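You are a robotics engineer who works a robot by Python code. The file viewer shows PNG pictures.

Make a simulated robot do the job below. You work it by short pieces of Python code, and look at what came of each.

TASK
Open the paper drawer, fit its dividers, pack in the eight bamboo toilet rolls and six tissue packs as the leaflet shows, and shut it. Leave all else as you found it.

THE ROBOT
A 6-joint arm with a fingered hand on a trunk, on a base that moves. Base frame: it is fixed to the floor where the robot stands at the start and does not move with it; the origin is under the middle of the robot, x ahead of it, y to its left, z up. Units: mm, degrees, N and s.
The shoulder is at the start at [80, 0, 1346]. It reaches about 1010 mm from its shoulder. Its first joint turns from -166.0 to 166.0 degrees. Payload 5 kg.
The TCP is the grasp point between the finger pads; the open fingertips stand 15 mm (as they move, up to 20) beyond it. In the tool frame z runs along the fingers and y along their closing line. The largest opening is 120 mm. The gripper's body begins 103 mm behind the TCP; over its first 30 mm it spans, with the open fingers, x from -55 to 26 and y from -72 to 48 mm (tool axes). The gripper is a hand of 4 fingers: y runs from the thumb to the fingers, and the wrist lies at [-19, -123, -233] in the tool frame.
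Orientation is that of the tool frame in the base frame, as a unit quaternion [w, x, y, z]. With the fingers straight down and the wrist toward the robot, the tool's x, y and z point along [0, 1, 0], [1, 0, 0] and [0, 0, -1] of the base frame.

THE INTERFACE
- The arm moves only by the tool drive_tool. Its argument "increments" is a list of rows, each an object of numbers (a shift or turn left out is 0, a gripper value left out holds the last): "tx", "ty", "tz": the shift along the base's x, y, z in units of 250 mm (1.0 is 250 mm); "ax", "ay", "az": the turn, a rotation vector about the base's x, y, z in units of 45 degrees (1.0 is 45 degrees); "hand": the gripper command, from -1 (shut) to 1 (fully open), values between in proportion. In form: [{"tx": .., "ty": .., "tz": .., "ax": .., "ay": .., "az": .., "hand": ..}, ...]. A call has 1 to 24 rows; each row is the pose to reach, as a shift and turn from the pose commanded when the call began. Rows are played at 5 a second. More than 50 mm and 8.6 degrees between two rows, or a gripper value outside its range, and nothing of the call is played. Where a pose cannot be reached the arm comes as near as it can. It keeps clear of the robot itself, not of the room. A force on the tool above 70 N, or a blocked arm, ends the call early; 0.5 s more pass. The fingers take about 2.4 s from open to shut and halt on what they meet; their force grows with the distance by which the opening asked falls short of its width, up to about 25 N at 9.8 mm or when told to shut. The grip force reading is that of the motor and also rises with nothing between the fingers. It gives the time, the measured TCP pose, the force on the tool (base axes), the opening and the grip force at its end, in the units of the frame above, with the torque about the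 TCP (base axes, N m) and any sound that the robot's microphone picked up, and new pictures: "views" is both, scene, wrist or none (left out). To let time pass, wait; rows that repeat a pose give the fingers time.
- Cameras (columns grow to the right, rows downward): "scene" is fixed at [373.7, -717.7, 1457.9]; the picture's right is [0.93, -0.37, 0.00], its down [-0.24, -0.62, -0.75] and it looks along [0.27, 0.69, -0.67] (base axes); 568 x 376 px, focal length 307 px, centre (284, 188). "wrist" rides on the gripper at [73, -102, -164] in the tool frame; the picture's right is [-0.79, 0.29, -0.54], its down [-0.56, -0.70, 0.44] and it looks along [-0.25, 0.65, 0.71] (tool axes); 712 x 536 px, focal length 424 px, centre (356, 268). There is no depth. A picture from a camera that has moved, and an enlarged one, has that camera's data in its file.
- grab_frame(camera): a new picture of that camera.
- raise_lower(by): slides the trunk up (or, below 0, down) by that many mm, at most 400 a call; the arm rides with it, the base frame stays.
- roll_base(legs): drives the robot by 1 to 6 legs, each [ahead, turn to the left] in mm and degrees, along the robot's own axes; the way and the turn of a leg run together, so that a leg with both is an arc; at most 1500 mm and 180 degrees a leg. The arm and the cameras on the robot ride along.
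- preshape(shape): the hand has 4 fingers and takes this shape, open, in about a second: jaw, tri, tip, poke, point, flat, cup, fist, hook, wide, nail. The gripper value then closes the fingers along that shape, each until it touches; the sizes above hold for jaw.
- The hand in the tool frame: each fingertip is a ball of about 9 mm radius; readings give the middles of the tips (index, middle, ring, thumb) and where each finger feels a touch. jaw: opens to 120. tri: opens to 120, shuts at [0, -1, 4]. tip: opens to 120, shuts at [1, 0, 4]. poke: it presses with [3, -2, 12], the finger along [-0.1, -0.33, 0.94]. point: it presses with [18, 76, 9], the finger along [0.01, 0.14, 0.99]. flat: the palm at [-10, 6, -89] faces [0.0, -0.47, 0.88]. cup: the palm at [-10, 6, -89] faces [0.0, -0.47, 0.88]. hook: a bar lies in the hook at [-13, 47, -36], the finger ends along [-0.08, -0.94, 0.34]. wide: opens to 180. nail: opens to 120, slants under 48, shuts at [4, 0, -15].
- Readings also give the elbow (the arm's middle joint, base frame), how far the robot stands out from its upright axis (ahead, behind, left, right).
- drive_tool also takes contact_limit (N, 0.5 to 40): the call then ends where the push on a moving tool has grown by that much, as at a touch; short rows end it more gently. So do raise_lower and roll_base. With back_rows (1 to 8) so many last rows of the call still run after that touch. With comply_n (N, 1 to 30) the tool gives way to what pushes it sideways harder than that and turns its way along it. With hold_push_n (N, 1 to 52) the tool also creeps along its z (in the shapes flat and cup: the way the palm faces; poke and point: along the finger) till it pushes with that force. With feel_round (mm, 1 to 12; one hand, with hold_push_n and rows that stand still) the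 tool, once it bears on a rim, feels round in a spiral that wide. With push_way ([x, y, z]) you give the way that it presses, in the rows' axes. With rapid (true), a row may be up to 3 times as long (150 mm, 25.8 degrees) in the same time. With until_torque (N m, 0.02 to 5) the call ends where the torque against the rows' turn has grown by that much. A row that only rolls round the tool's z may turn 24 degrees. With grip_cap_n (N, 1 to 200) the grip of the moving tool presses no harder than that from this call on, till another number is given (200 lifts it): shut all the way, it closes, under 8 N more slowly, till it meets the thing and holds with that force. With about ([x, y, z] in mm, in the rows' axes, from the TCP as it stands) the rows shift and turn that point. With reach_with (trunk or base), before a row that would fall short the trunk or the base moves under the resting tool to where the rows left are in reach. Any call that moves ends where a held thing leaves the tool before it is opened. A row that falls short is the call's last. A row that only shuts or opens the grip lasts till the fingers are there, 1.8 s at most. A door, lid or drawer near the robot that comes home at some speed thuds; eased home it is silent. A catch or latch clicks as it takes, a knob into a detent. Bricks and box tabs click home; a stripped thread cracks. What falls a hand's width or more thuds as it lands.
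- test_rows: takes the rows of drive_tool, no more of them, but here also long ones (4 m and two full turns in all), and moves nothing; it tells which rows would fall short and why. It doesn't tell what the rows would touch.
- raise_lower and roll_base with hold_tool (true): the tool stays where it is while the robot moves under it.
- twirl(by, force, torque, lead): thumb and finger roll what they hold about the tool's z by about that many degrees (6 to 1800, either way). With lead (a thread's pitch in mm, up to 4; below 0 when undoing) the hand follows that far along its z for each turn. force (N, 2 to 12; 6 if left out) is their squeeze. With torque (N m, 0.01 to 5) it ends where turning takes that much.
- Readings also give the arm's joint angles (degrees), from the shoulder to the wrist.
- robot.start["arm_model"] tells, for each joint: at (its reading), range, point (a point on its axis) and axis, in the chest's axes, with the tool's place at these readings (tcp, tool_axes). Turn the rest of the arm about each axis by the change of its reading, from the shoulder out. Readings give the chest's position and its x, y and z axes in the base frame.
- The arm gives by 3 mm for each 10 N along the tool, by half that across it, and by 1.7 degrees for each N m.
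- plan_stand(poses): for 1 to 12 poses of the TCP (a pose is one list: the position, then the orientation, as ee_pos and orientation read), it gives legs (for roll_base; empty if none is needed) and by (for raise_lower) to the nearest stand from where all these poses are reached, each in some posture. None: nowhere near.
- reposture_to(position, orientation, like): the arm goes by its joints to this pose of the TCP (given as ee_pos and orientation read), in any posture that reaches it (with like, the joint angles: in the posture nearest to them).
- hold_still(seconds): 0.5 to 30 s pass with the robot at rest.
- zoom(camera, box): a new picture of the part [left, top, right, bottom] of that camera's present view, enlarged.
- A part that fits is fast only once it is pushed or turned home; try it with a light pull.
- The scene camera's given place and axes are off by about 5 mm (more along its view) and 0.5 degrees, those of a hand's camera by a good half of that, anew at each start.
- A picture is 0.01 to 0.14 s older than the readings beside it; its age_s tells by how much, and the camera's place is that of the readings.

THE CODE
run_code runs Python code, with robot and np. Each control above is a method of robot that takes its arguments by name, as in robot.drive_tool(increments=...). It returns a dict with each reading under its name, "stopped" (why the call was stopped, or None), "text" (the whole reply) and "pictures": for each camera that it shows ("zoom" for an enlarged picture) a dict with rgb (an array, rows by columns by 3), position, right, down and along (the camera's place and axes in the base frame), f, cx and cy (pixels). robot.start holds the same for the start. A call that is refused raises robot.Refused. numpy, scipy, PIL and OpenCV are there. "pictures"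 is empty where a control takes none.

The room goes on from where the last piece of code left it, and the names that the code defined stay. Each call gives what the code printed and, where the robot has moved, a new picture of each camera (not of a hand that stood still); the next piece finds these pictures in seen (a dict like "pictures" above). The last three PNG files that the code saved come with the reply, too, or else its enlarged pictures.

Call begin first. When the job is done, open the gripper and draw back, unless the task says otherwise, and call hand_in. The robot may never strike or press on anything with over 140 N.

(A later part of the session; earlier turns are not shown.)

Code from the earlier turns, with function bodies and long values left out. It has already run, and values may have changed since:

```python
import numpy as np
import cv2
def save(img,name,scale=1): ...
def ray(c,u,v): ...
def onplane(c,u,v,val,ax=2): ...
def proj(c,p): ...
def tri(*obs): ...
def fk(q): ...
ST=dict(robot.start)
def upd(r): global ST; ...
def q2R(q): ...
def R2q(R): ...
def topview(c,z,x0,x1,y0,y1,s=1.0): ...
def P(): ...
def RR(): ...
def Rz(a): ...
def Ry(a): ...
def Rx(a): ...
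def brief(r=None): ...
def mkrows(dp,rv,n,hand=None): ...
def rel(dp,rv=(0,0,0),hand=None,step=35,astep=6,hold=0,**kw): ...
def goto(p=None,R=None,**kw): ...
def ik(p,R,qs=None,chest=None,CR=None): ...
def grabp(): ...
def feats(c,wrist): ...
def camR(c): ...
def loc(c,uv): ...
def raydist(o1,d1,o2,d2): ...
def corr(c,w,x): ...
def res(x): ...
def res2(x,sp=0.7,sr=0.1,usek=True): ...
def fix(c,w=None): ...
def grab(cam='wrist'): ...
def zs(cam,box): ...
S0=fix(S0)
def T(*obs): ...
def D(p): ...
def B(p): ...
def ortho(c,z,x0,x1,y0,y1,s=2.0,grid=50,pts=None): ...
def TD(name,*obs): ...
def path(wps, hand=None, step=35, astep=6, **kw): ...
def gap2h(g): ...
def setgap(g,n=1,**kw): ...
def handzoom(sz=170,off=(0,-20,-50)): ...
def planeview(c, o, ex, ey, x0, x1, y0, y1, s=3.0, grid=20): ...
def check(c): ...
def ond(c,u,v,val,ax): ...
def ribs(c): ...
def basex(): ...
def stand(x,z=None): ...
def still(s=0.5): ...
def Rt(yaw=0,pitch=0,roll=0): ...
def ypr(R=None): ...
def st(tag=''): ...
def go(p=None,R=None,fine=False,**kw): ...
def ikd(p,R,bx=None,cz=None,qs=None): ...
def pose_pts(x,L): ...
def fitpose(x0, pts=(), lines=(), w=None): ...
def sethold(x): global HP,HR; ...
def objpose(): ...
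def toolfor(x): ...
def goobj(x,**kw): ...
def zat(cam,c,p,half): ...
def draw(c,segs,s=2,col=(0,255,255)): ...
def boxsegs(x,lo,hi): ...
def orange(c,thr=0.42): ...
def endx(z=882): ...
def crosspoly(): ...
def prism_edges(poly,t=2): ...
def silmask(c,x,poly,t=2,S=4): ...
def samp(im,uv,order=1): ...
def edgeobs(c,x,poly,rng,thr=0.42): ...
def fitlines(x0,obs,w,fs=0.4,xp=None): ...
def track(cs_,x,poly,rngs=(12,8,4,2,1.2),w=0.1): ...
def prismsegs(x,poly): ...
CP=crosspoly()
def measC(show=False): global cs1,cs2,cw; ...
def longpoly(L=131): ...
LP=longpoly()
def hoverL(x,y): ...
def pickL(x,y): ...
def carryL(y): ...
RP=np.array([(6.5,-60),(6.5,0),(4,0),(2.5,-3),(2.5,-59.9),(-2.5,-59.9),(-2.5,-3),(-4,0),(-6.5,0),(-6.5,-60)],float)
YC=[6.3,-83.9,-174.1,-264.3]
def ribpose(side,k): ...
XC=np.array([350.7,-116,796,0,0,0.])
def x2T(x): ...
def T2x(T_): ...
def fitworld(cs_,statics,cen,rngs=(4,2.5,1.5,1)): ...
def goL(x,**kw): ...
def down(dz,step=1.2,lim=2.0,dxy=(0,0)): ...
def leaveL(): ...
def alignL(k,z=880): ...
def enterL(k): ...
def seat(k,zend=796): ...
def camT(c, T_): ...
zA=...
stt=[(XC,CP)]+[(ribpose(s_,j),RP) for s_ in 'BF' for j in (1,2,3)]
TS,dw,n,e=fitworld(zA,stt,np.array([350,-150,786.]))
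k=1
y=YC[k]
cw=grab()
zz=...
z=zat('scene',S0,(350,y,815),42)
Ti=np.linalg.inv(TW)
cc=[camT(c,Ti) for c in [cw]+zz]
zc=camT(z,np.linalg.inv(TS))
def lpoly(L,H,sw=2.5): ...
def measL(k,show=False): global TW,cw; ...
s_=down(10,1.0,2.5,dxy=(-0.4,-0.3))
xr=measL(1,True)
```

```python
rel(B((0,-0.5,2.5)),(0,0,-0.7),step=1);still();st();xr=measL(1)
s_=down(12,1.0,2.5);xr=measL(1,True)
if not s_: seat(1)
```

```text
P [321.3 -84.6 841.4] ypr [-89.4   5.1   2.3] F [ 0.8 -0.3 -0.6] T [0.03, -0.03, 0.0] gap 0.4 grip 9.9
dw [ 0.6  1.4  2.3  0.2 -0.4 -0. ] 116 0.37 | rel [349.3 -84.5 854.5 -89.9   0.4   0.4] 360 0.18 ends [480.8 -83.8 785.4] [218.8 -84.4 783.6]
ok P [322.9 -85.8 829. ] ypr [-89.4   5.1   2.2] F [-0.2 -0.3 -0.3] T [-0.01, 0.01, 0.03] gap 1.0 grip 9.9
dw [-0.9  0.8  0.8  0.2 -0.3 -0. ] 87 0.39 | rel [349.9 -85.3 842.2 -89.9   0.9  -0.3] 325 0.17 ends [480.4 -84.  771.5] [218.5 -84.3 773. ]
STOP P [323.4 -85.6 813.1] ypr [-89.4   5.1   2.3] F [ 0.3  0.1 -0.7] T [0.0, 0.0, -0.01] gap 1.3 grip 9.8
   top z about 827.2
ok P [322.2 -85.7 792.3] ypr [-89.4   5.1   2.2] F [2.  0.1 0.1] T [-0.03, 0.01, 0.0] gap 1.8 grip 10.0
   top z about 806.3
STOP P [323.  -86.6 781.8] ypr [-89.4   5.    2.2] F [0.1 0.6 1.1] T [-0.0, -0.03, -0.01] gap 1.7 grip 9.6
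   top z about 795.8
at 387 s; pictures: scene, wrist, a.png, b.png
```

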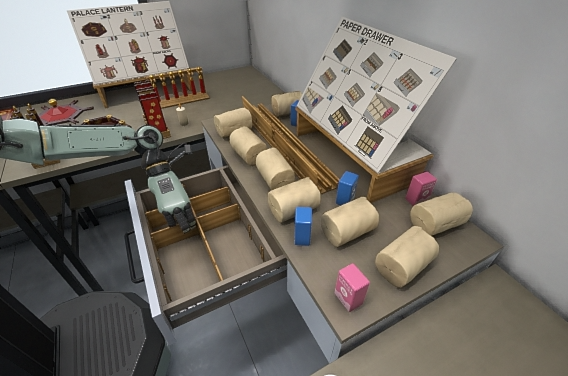

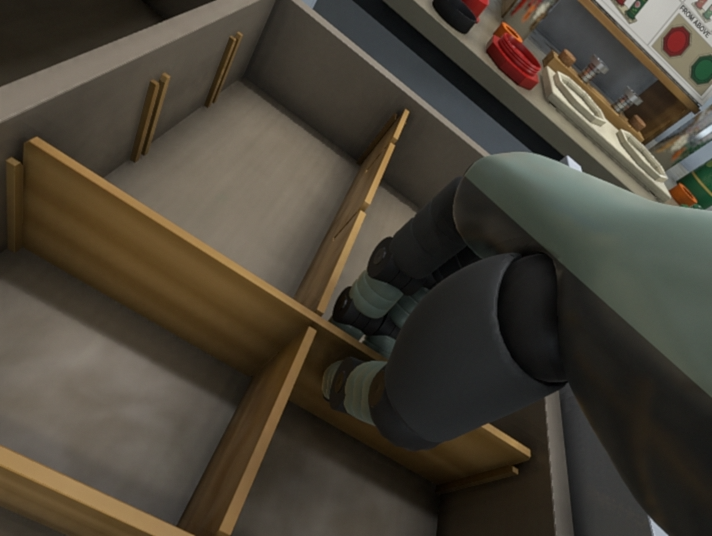

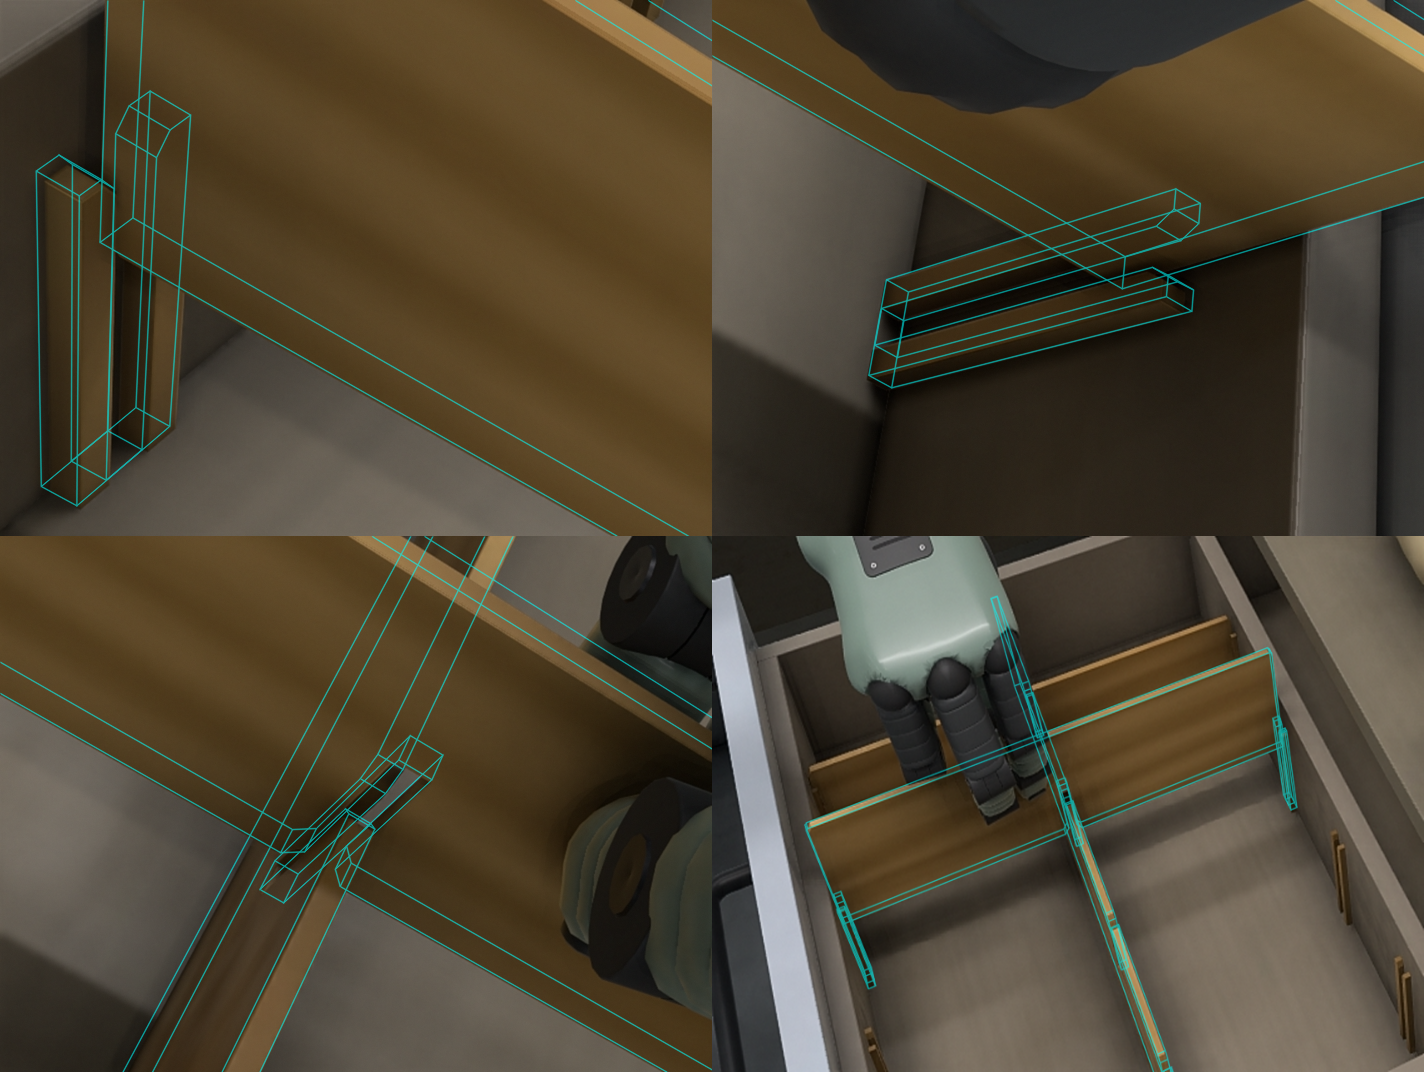

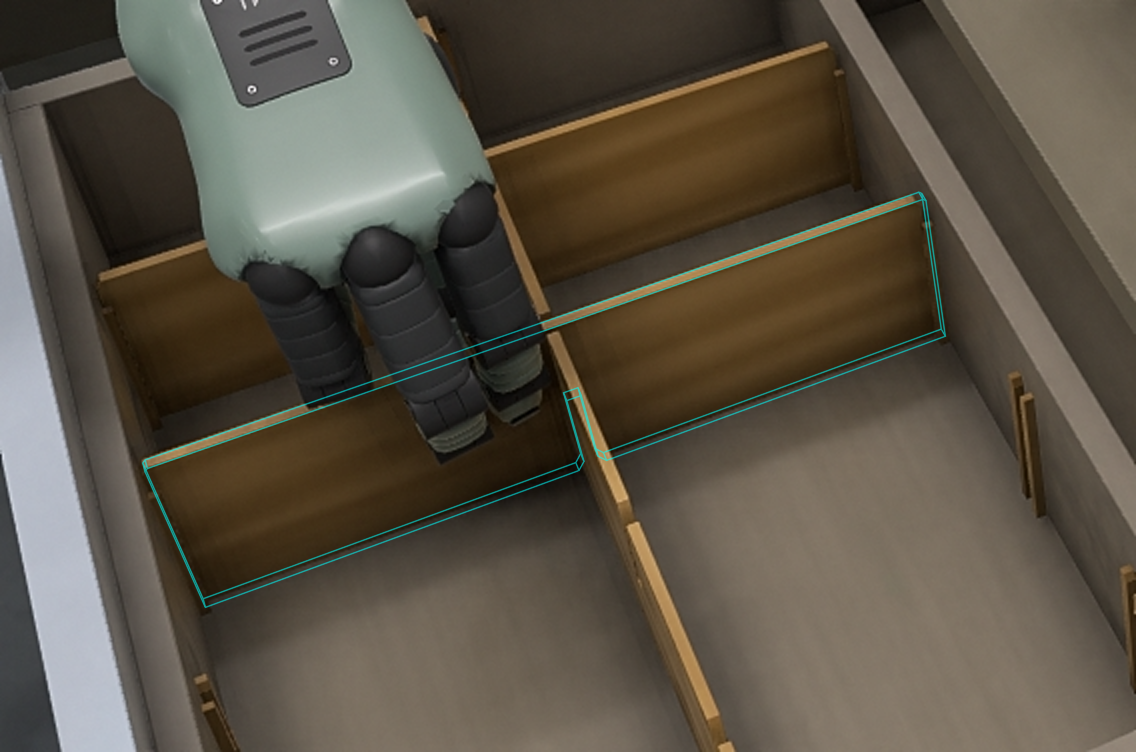

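```python
leaveL()
c=hoverL(683.5,-116)
```

```text
P [323.1 -86.7 781.5] ypr [-89.4   5.    2.2] F [-0.2  0.1  0.4] T [0.01, -0.0, 0.02] gap 14.4 grip 0.0
 P [323.6 -86.8 820.2] ypr [-89.4   5.    2.2] F [ 0.3 -0.2 -0.4] T [0.02, -0.03, 0.0] gap 14.4 grip 0.0
 P [ 682.3 -117.9  960.2] ypr [ 0.3  4.1 -0.5] F [-0.  -0.4  0.1] T [0.0, 0.01, -0.01] gap 12.8 grip 0.1
at 403 s; pictures: scene, wrist, a.png
```

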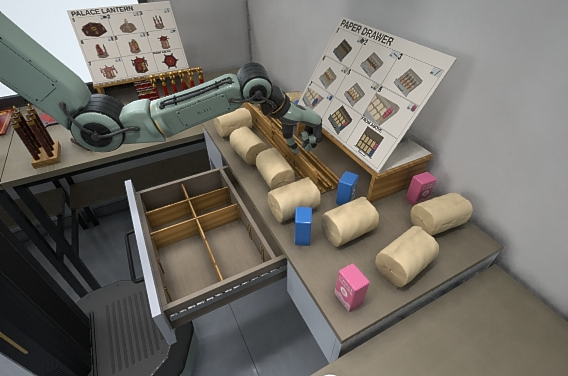

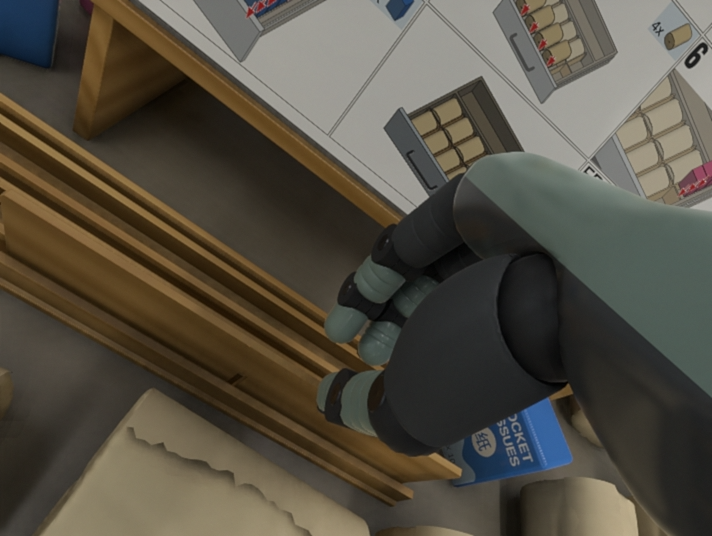

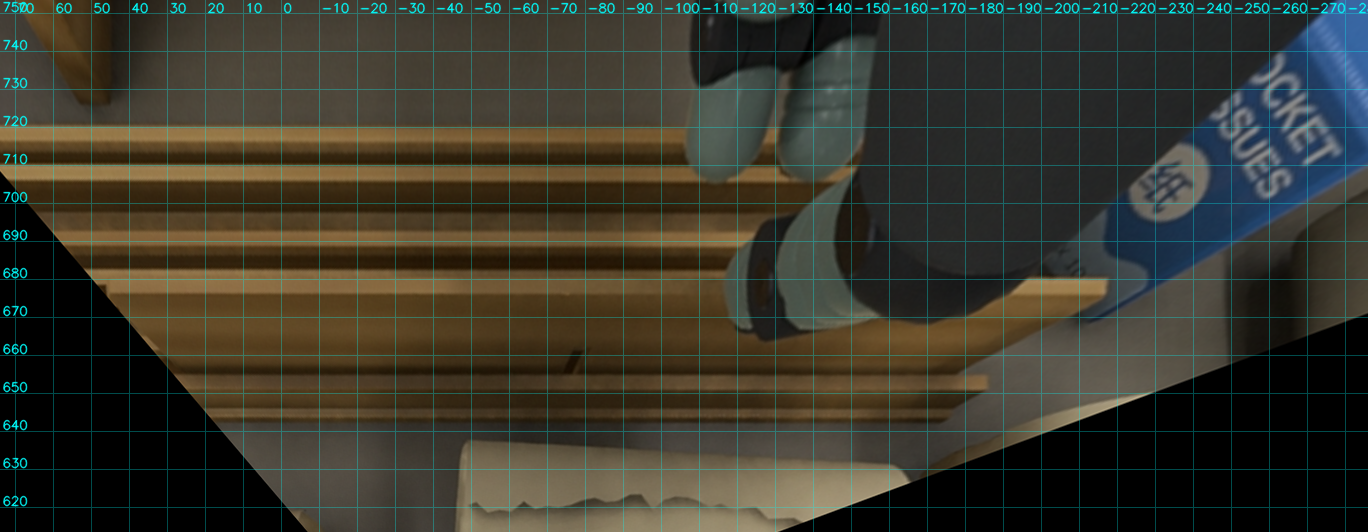

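```python
r=go((679,-116,927),Rt(0,4),contact_limit=2.5,step=4);st();assert not r['stopped']
gp=pickL(682,-116)
sethold(np.array([682,-86,934,0,0,0.])+np.r_[D(P())-gp,0,0,0])
xr=alignL(2,882)
```

```text
P [ 677.9 -116.6  928.4] ypr [-0.3  3.8  0.4] F [-0.3 -0.5 -1. ] T [-0.0, -0.01, 0.02] gap 12.8 grip 0.1
 P [ 682.2 -117.   924. ] ypr [ 0.3  4.2 -0.1] F [ 0.3 -0.1 -0.7] T [0.01, 0.02, 0.0] gap 12.8 grip 0.1
 P [ 682.2 -117.1  923.9] ypr [0.3 4.2 0.1] F [-0.1  0.1  0.1] T [0.02, -0.01, 0.0] gap 0.3 grip 9.5
[[10.7, 9.2, 5.7], [-11.2, 8.7, 4.5], [-33.2, -5.4, -76.7], [0.2, -10.2, 2.6]]
 P [ 682.4 -117.2  953.2] ypr [0.3 4.3 0. ] F [0.2 0.4 0.3] T [-0.01, -0.01, 0.0] gap 0.3 grip 10.2
 P [ 683.8 -114.6 1036.8] ypr [0.3 4.2 0.1] F [-0.3 -0.2 -1. ] T [0.01, -0.01, -0.04] gap 0.5 grip 9.9
 P [ 319.8 -174.6  888. ] ypr [-89.6   4.3  -0.2] F [-0.  -0.  -0.7] T [0.02, 0.04, 0.02] gap 0.4 grip 9.8
(array([ 350.1, -174.6,  901.5,  -90.2,   -1.7,   -1.8]), 88, 0.08)
dw [ 0.8  0.5 -1.2  0.   0.   0. ] 110 0.3 | rel [ 351.5 -173.5  885.8  -89.9   -0.8    0. ] 337 0.19 ends [ 482.6 -174.2  815.8] [ 220.6 -174.8  815.7]
dw [-0.3  1.  -1.4 -0.   0.   0.1] 122 0.31 | rel [ 350.3 -173.2  882.5  -89.5   -1.1   -0.2] 328 0.18 ends [ 481.  -173.4  812.1] [ 219.  -175.6  813. ]
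dw [ 0.4 -1.   0.3  0.1 -0.1  0. ] 134 0.28 | rel [ 350.1 -174.4  882.   -90.3    0.1    0.3] 320 0.18 ends [ 481.5 -174.8  812.7] [ 219.5 -173.6  811.3]
at 429 s; pictures: scene, wrist, a.png
```

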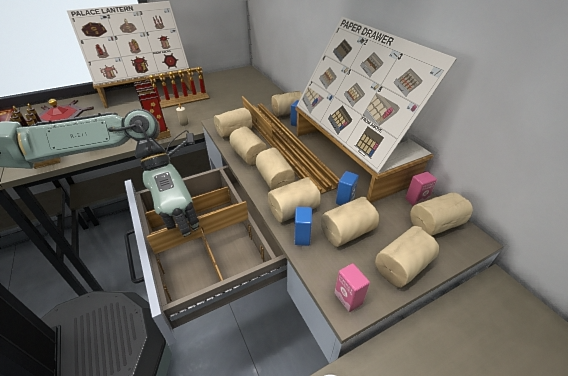

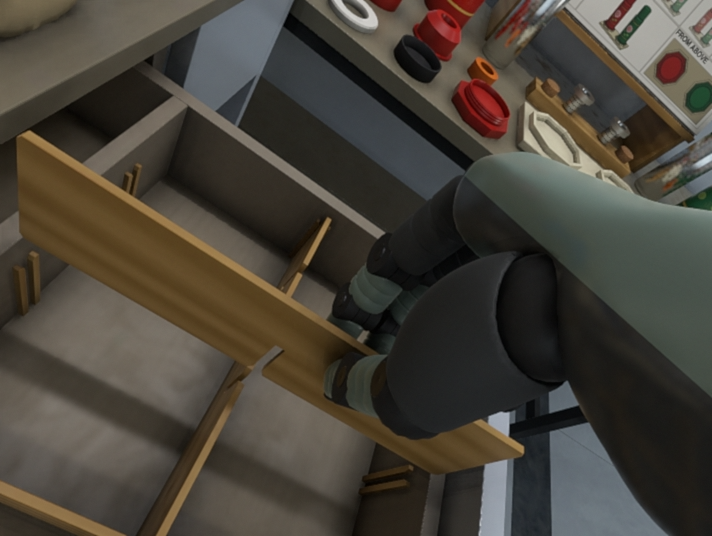

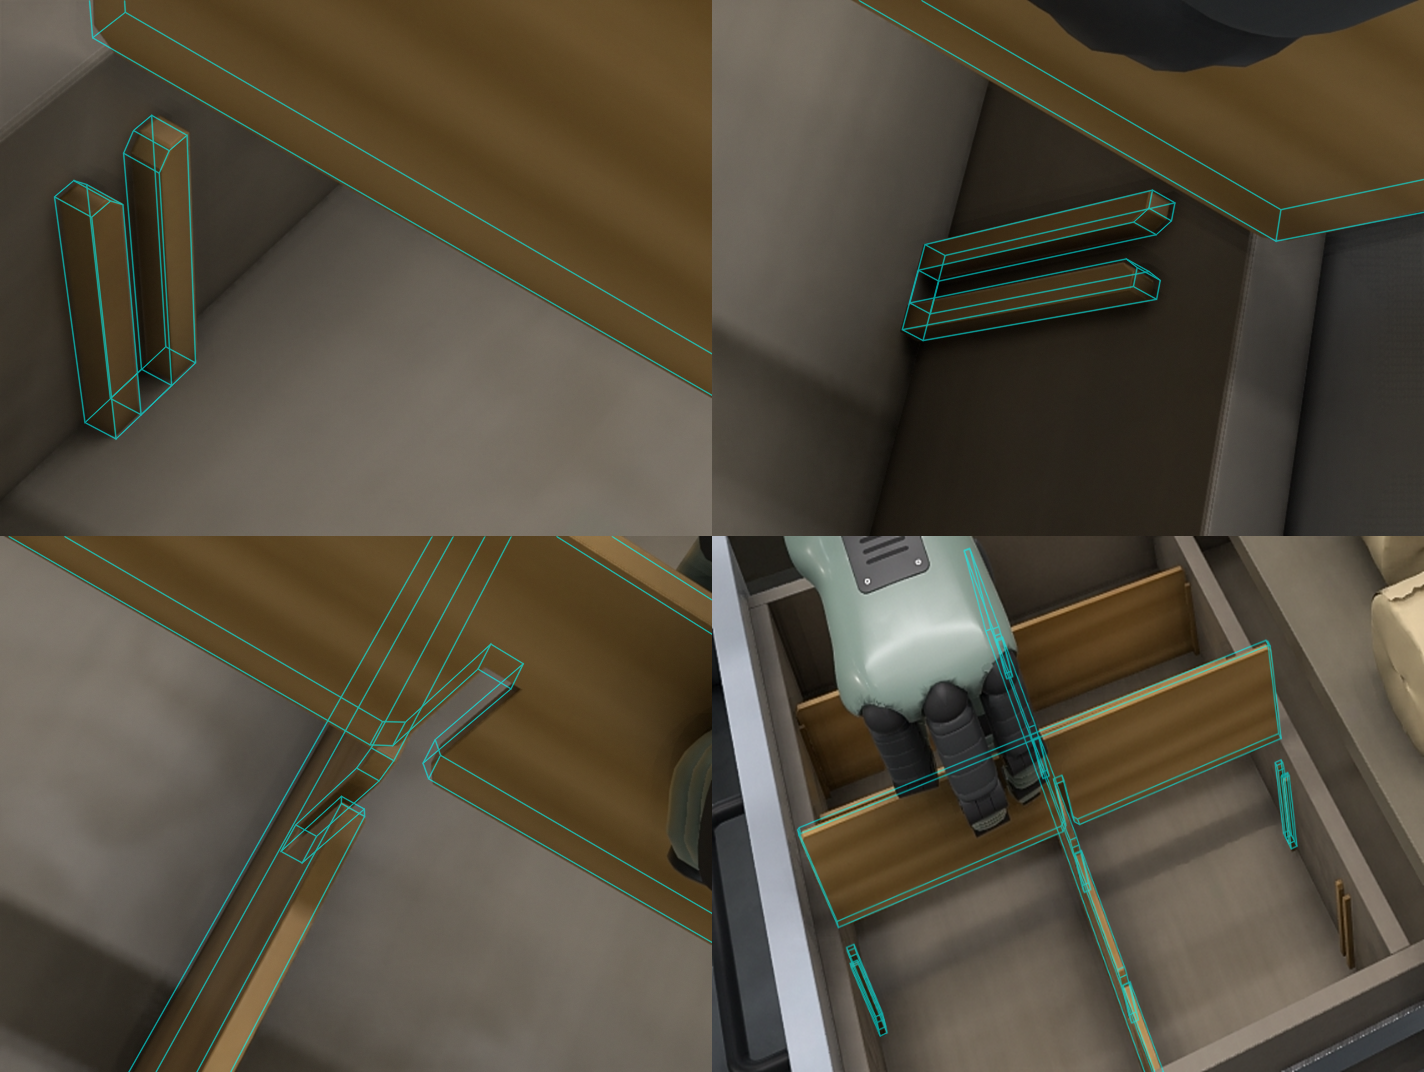

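```python
def trimL(k,xr):
    a=D(pose_pts(xr,(0,131,-70)));b=D(pose_pts(xr,(0,-131,-70)));m=(a+b)/2
    dyaw=-np.degrees((a[1]-b[1])/262)
    return (349.7-m[0],YC[k]-m[1]),dyaw
def enterL(k,xr):
    for zt in (868,858,846):
        dxy,dyaw=trimL(k,xr)
        if abs(dyaw)>0.2 or np.hypot(*dxy)>0.5: rel(B((dxy[0]*.8,dxy[1]*.8,0)),(0,0,dyaw*.8),hold=1)
        s_=down(xr[2]-zt);xr=measL(k,True)
        if s_: return False,xr
    return True,xr
ok,xr=enterL(2,xr)
if ok: seat(2)
```

```text
STOP P [ 319.7 -174.7  857. ] ypr [-89.9   0.8   2. ] F [ 2.1 -0.1  0.7] T [-0.03, 0.03, 0.03] gap 0.3 grip 9.5
dw [ 0.3  0.6 -1.2  0.   0.   0. ] 129 0.38 | rel [ 350.3 -174.7  870.8  -90.2    0.6   -0.4] 336 0.16 ends [ 480.8 -174.5  799.9] [ 218.8 -173.6  801.7]
at 433 s; pictures: scene, wrist, a.png
```

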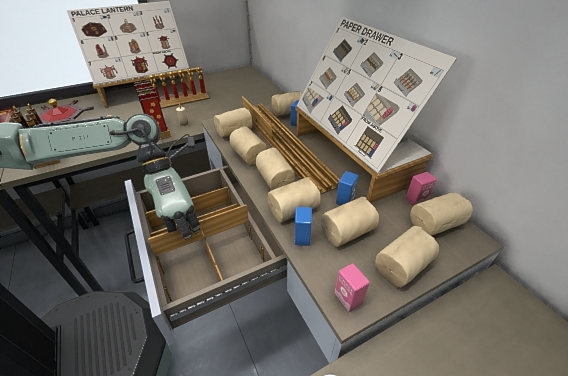

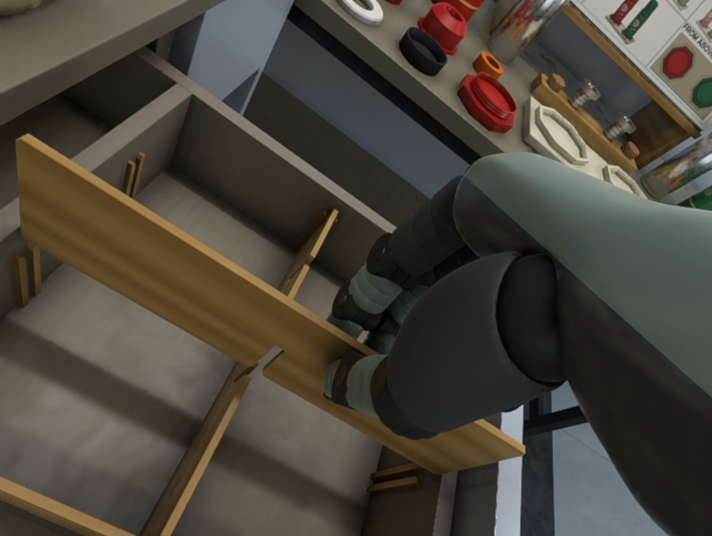

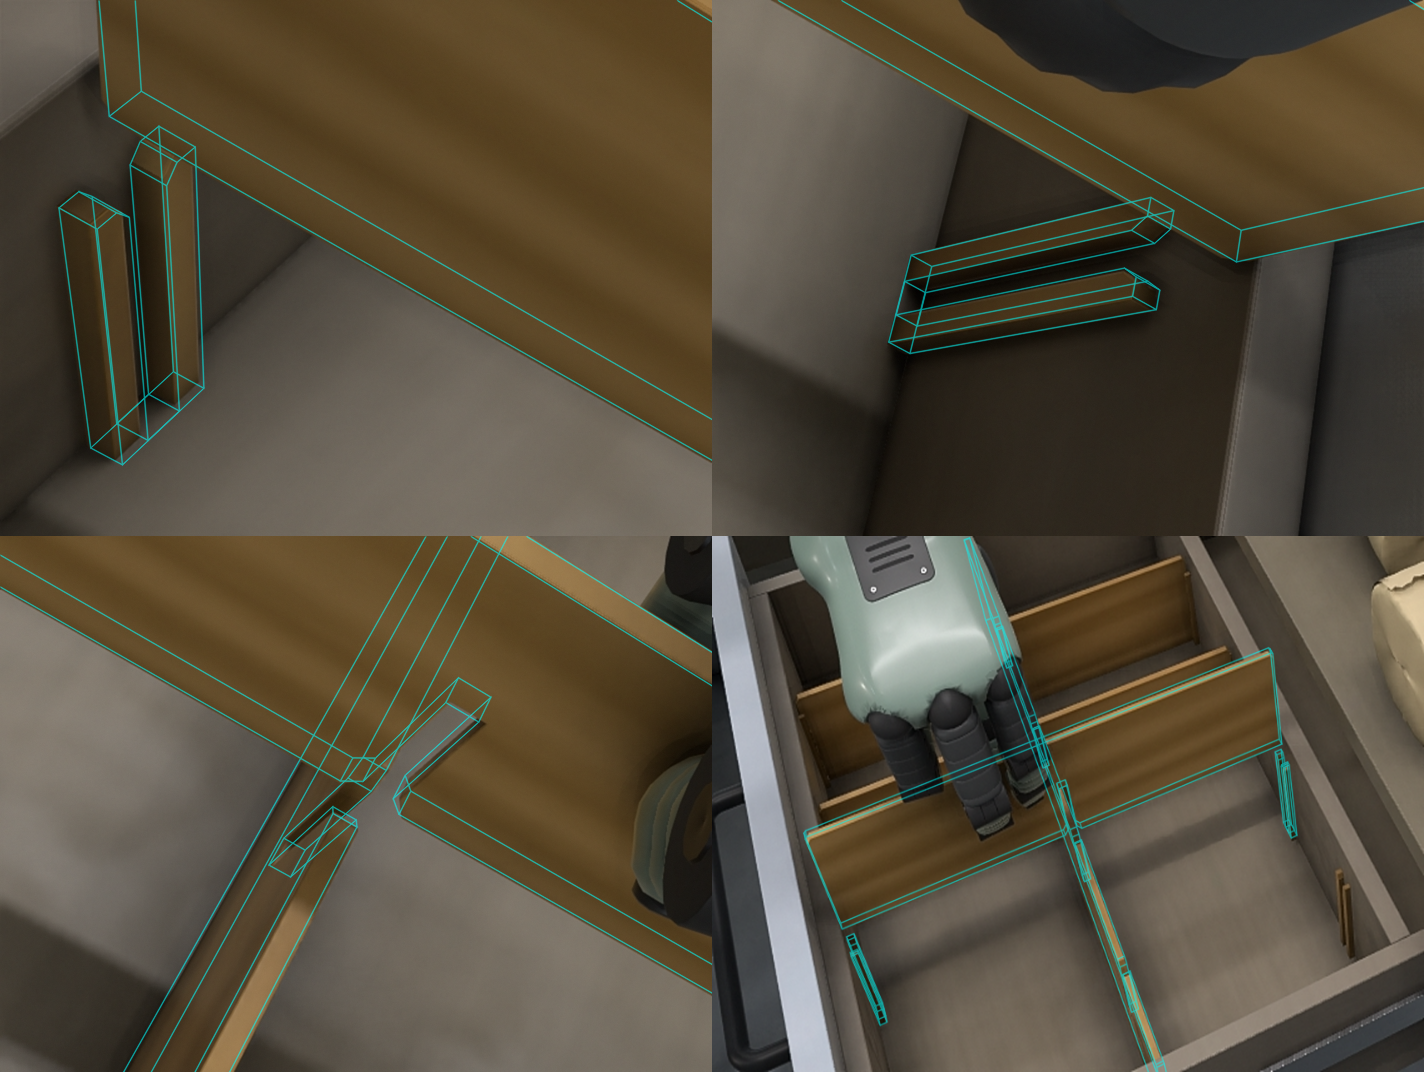

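```python
def enterL(k,xr):
    stops=0
    for it in range(12):
        if xr[2]<848: return True,xr
        zt=868 if xr[2]>872 else 858 if xr[2]>861 else 845
        dxy,dyaw=trimL(k,xr);Fm=D(ST['mean force'])
        dx=(dxy[0]+0.4)*.8 if xr[2]>874 else (0.45*Fm[0] if abs(Fm[0])>0.5 else 0)
        up=1.5 if Fm[2]>0.6 else 0
        if abs(dyaw)>0.2 or abs(dxy[1])>0.5 or abs(dx)>0.2 or up: rel(B((dx,dxy[1]*.8,up)),(0,0,dyaw*.8),hold=1)
        s_=down(xr[2]-zt+up);xr=measL(k,True);stops+=bool(s_)
        if stops>2: break
    return False,xr
ok,xr=enterL(2,xr)
if ok: seat(2)
```

```text
STOP P [ 319.7 -173.5  855.2] ypr [-89.5   0.8   1.9] F [ 2.  -0.1  0.8] T [-0.05, 0.02, 0.02] gap 0.3 grip 9.7
dw [-0.4  0.7 -0.3 -0.  -0.   0. ] 126 0.3 | rel [ 351.6 -174.5  867.9  -89.6    1.7   -1.7] 339 0.16 ends [ 480.5 -171.4  794.2] [ 218.6 -173.6  801.8]
ok P [ 321.5 -176.2  845.4] ypr [-89.9   0.9   1.9] F [-0.2  0.  -0.2] T [-0.01, 0.01, -0.01] gap 0.3 grip 9.6
dw [-0.2  0.1 -0.8  0.   0.1 -0. ] 110 0.38 | rel [ 351.3 -177.4  858.3  -89.9    2.    -1.2] 329 0.17 ends [ 480.8 -174.7  785.7] [ 218.9 -175.2  791.1]
ok P [ 320.  -174.9  832. ] ypr [-89.9   0.9   1.9] F [-0.  -0.5 -0.3] T [0.02, 0.02, 0.04] gap 0.3 grip 10.0
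dw [-0.3  0.4 -0.3 -0.  -0.  -0. ] 87 0.26 | rel [ 350.8 -176.8  845.3  -89.9    2.1   -1.3] 308 0.17 ends [ 480.1 -174.   772.3] [ 218.2 -174.5  778.4]
ok P [ 320.9 -174.9  810.2] ypr [-89.9   0.7   2. ] F [ 0.  -0.4 -0.5] T [0.01, -0.0, -0.03] gap 0.3 grip 9.6
   top z about 823.2
ok P [ 320.9 -175.1  788.8] ypr [-89.9   0.7   2. ] F [-0.3  1.  -0.1] T [-0.01, 0.0, -0.02] gap 0.3 grip 9.7
   top z about 801.8
STOP P [ 321.  -175.1  781.1] ypr [-89.9   0.7   2. ] F [-0.3  0.6  0.8] T [-0.03, 0.02, -0.02] gap 0.3 grip 10.2
   top z about 794.1
at 455 s; pictures: scene, wrist, a.png, b.png
```

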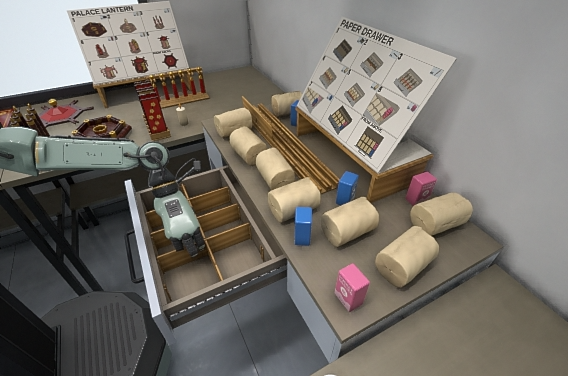

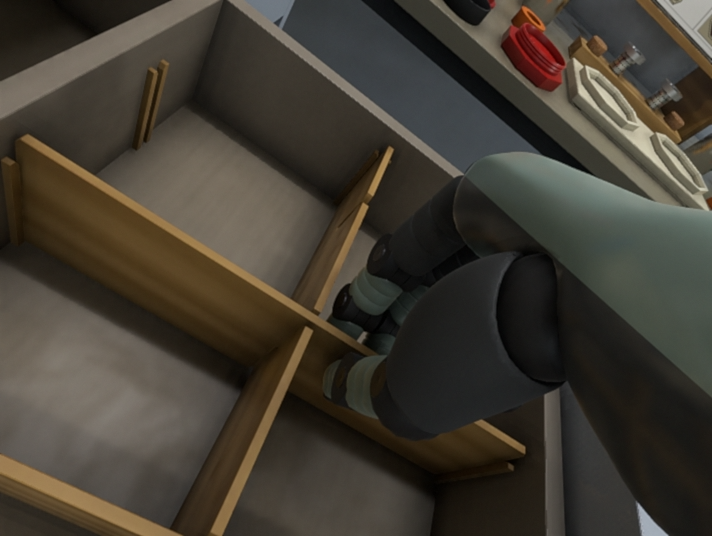

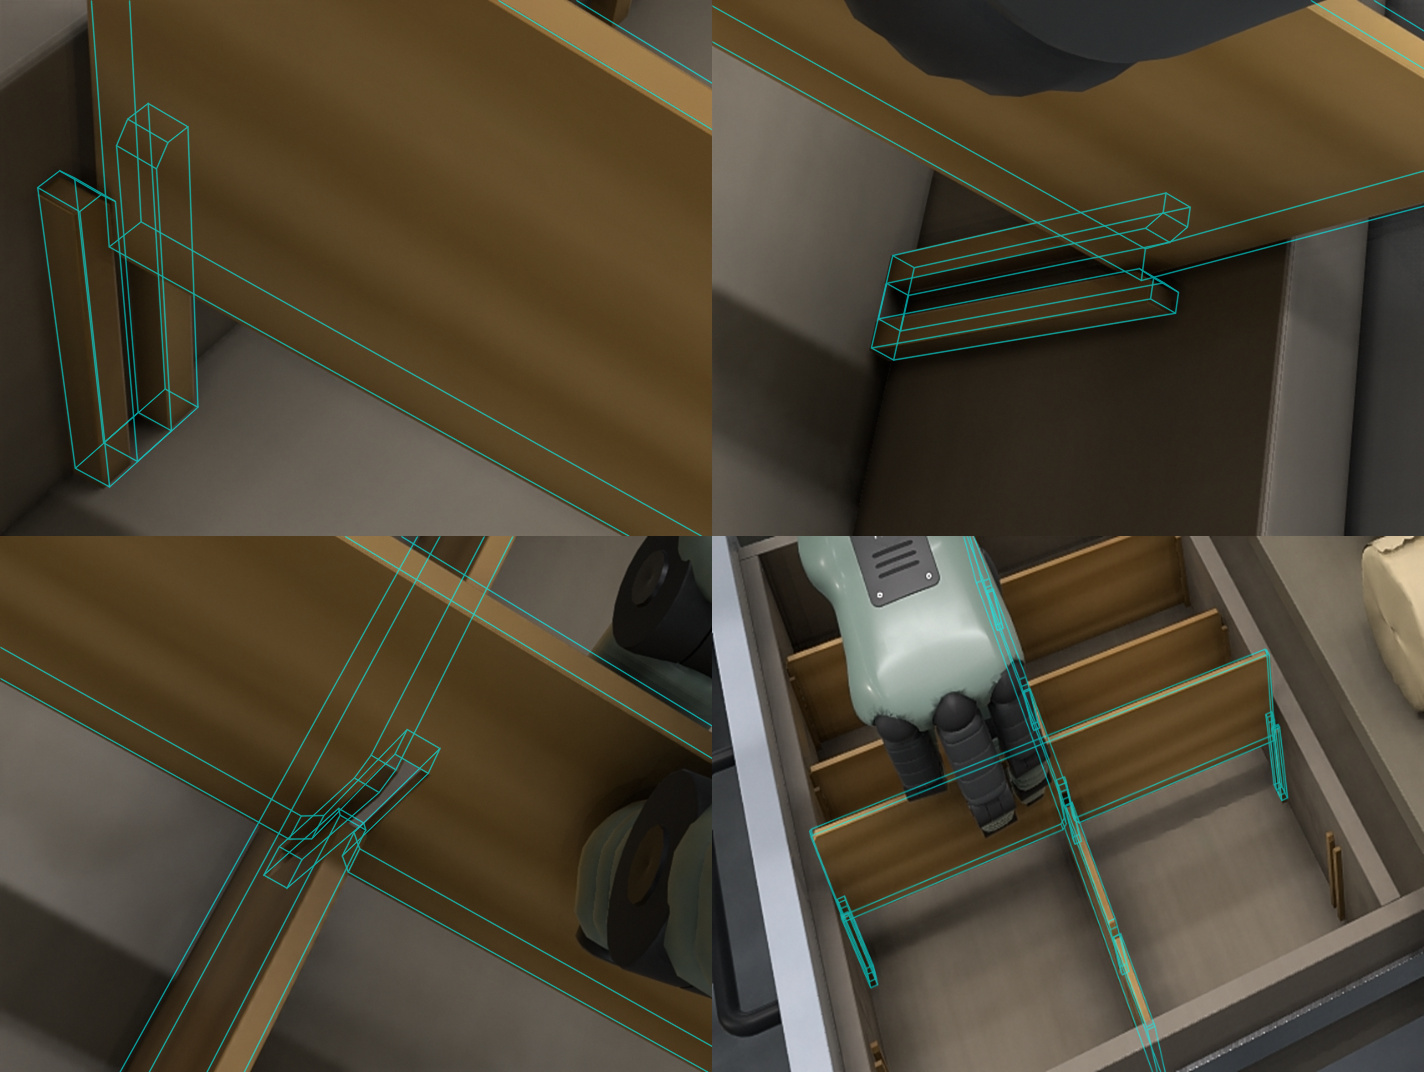

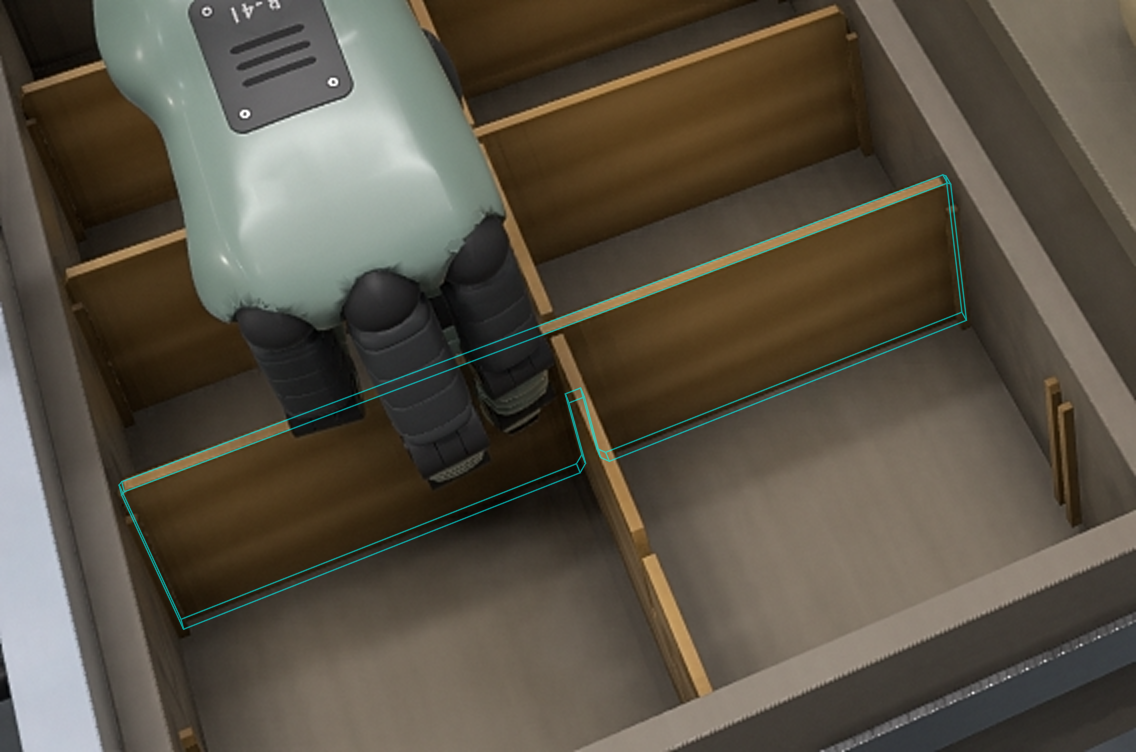

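```python
leaveL()
c=hoverL(682,174)
```

```text
P [ 321.4 -175.4  781. ] ypr [-89.9   0.7   2. ] F [-0.3  0.5  0.2] T [0.03, -0.0, -0.01] gap 16.8 grip 0.0
 P [ 321.3 -175.   821.9] ypr [-89.9   0.7   2. ] F [-0.2 -0.3 -0.1] T [-0.01, -0.05, 0.04] gap 16.7 grip 0.1
 P [681.8 174.7 960.2] ypr [0.1 4.6 0.2] F [-0.2  0.2  0.3] T [-0.02, -0.02, 0.0] gap 15.0 grip 0.1
at 471 s; pictures: scene, wrist, a.png
```

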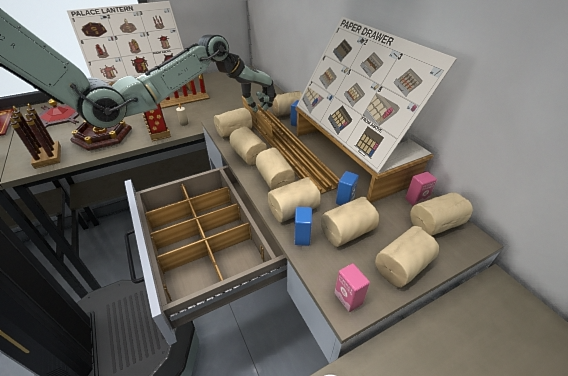

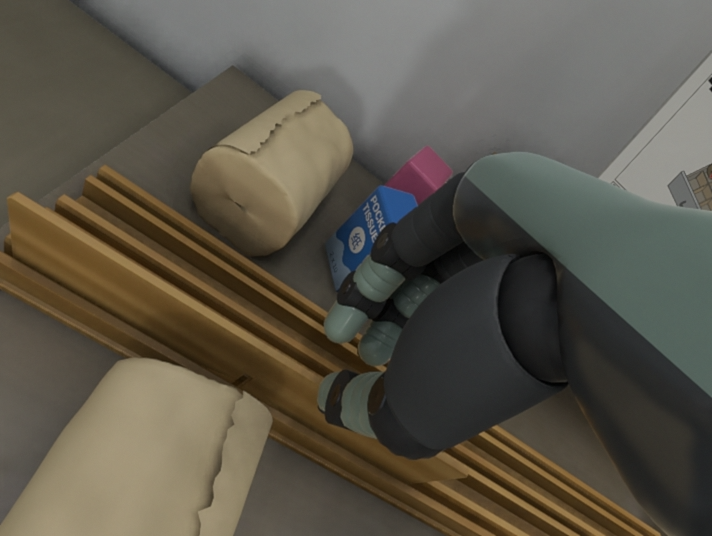

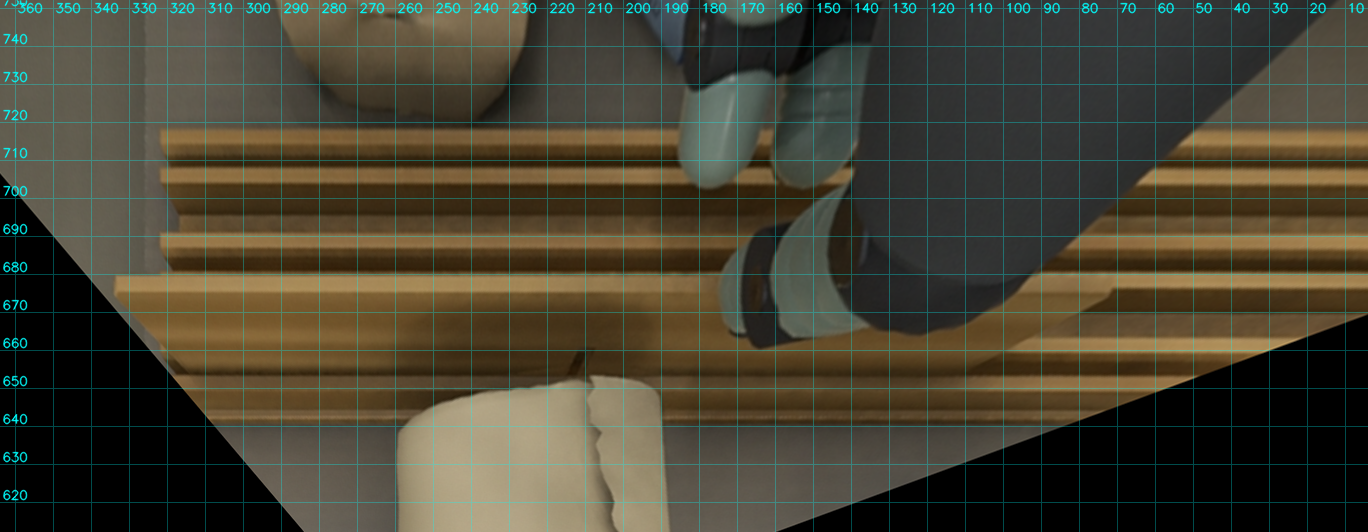

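```python
r=go((678.5,173,927),Rt(0,4),contact_limit=2.5,step=4);st();assert not r['stopped']
gp=pickL(682,173)
sethold(np.array([682,203,934,0,0,0.])+np.r_[D(P())-gp,0,0,0])
xr=alignL(3,882)
```

```text
P [678.6 172.  923.7] ypr [ 0.1  3.7 -0. ] F [-0.8 -0.1 -0.9] T [-0.01, 0.0, -0.01] gap 15.0 grip 0.0
 P [682.6 174.2 925.5] ypr [-0.2  4.  -0.2] F [-0.4  0.   0.4] T [-0.02, 0.01, 0.02] gap 15.0 grip 0.1
 P [682.5 174.2 925.5] ypr [-0.2  4.  -0.3] F [ 0.3 -0.1 -0. ] T [0.01, 0.01, 0.01] gap 0.1 grip 9.9
[[10.9, 8.0, 4.3], [-11.3, 7.9, 4.5], [-32.6, -5.5, -77.1], [-0.4, -10.0, 3.3]]
 P [683.1 173.7 955. ] ypr [-0.2  4.  -0.2] F [ 0.6 -1.  -0.5] T [0.01, -0.0, 0.0] gap 0.1 grip 10.2
 P [ 682.5  175.4 1042. ] ypr [-0.2  4.  -0.3] F [-0.   0.4 -0.5] T [-0.02, -0.01, 0.0] gap 0.1 grip 10.0
 P [ 321.5 -266.   891.9] ypr [-90.    3.7  -0.2] F [ 0.5  0.1 -0.5] T [0.01, -0.02, 0.01] gap 0.1 grip 10.2
(array([ 351.8, -267.5,  900.3,  -92.9,   -0.5,   -2.8]), 61, 0.15)
dw [ 1.6 -0.1 -1.3 -0.   0.1  0. ] 111 0.17 | rel [ 353.2 -263.5  889.1  -90.3   -0.9   -0.5] 314 0.14 ends [ 483.5 -265.4  818. ] [ 221.5 -263.8  820.4]
code46:16: RuntimeWarning: invalid value encountered in cast
  I=lambda p:np.round((np.array(p)*S-0.5)*4).astype(np.int32)
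dw [ 0.6  1.2 -0.8 -0.1  0.  -0. ] 100 0.17 | rel [ 350.8 -264.   881.3  -89.4    0.7    0.7] 345 0.14 ends [ 482.6 -261.6  813. ] [ 220.7 -264.5  809.7]
dw [ 0.1  1.2  0.  -0.  -0.   0. ] 113 0.21 | rel [ 349.4 -264.5  881.8  -89.9    0.2   -0.1] 319 0.16 ends [ 480.3 -263.9  811.5] [ 218.3 -264.5  812.1]
dw [ 0.1  0.9 -0.2  0.  -0.  -0. ] 106 0.18 | rel [ 350.8 -262.9  881.9  -89.    -0.3    0.4] 346 0.12 ends [ 482.3 -261.1  812.9] [ 220.4 -265.6  810.9]
at 500 s; pictures: scene, wrist, a.png
```

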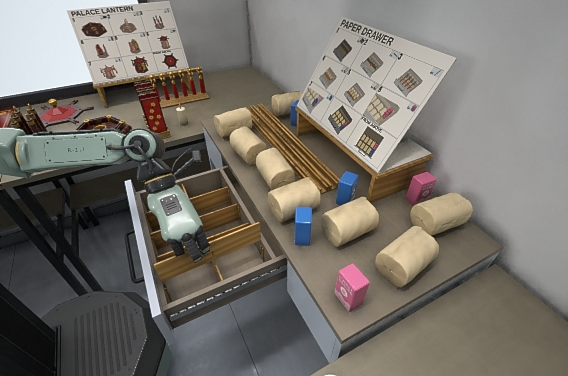

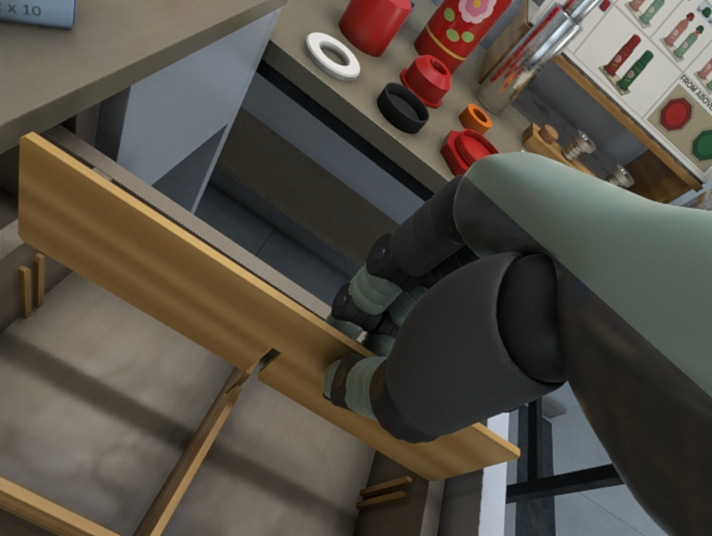

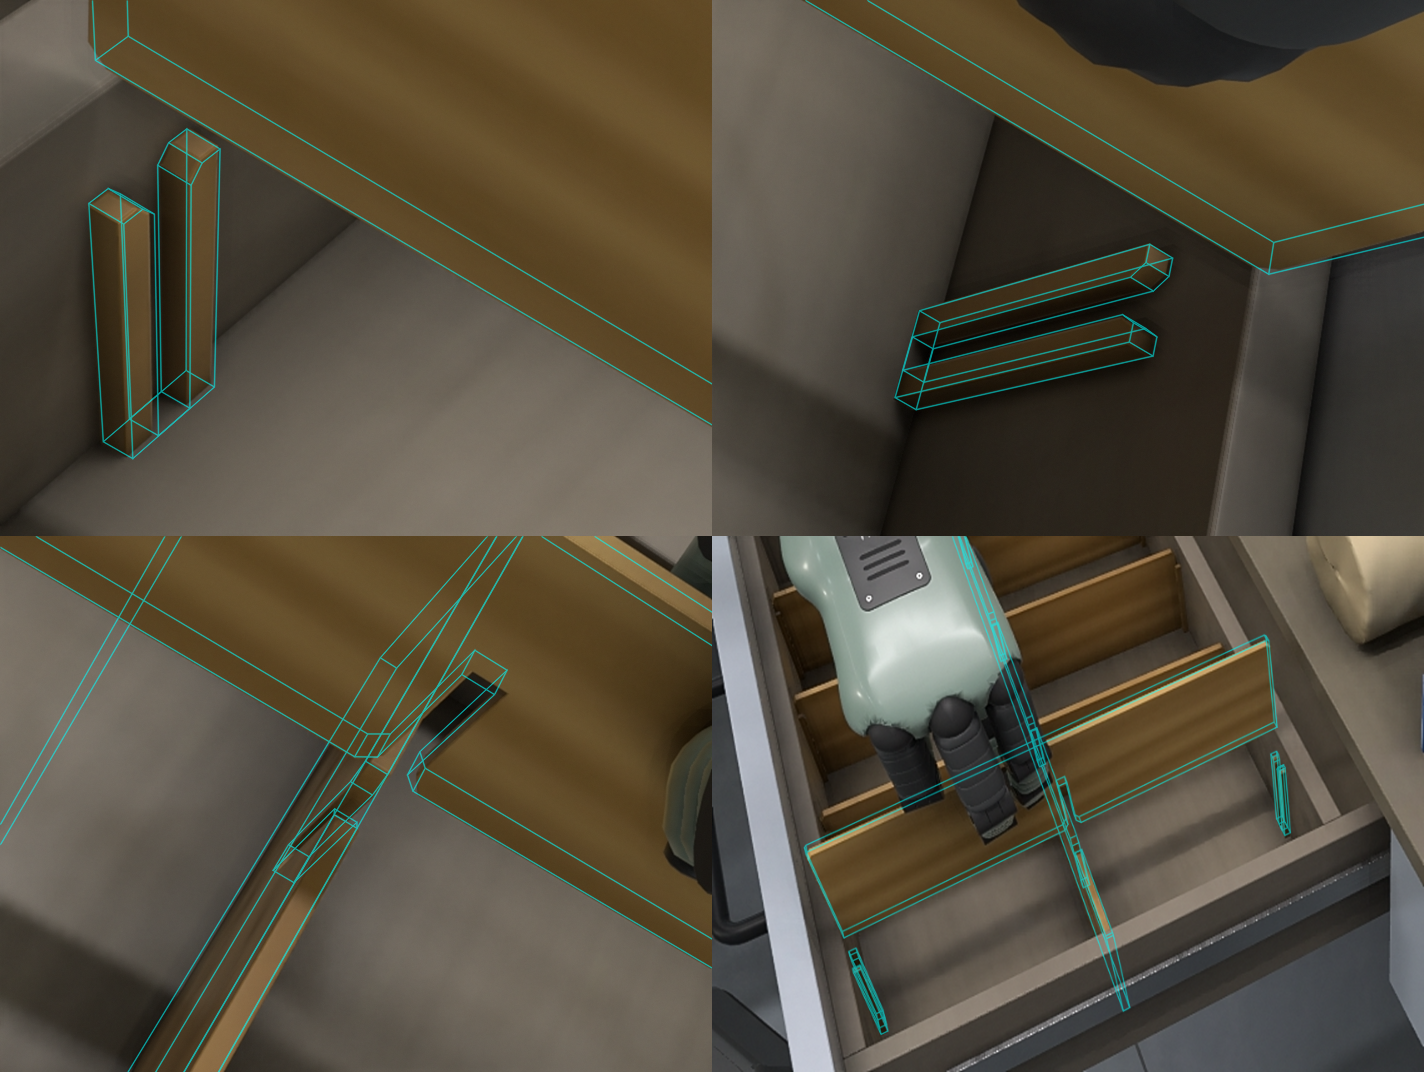

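```python
CPfull=CP.copy()
CP=np.array([(0,-70),(0,0)]+[tuple(p) for p in CPfull if p[0]<0])
xr=measL(3)
dxy,dyaw=trimL(3,xr);rel(B((dxy[0]*.8,dxy[1]*.8,-3)),(0,0,dyaw*.8),hold=1);still();xr=measL(3)
ok,xr=enterL(3,xr)
if ok: seat(3)
```

```text
dw [ 0.1  0.9 -0.1  0.1  0.   0. ] 113 0.19 | rel [ 350.8 -262.9  881.9  -89.    -0.4    0.4] 345 0.12 ends [ 482.4 -261.1  812.9] [ 220.4 -265.6  810.9]
dw [ 1.5  0.8 -0.5  0.   0.  -0. ] 117 0.19 | rel [ 348.9 -265.   880.7  -89.5   -0.2    2.2] 352 0.15 ends [ 482.5 -264.1  815.8] [ 220.7 -266.3  805.7]
STOP P [ 317.  -264.7  862.1] ypr [-89.1   3.5   3. ] F [1.9 0.2 0.1] T [-0.01, -0.04, 0.0] gap 1.3 grip 9.7
dw [ 0.6  1.  -0.8  0.  -0.  -0. ] 111 0.18 | rel [ 347.6 -265.3  875.2  -90.4   -0.4    1.6] 324 0.14 ends [ 480.6 -266.8  809. ] [ 218.7 -264.9  801.6]
STOP P [ 317.9 -264.9  862. ] ypr [-88.6   3.5   3. ] F [ 2.1 -0.1  0.8] T [-0.02, 0.03, -0.03] gap 0.0 grip 10.0
dw [ 0.3  1.9 -0.   0.   0.  -0. ] 124 0.23 | rel [ 348.1 -263.4  874.5  -89.9   -1.     1.2] 329 0.14 ends [ 480.6 -264.4  807.4] [ 218.7 -264.9  801.7]
STOP P [ 317.1 -263.2  861.5] ypr [-88.6   3.5   3. ] F [2.2 0.4 0.6] T [0.05, 0.01, 0.0] gap 0.0 grip 10.0
dw [0.3 1.8 0.1 0.  0.  0. ] 116 0.17 | rel [ 348.3 -263.1  874.1  -89.8   -1.     1.1] 318 0.16 ends [ 480.5 -263.9  806.6] [ 218.6 -264.8  801.7]
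at 510 s; pictures: scene, wrist, a.png
```

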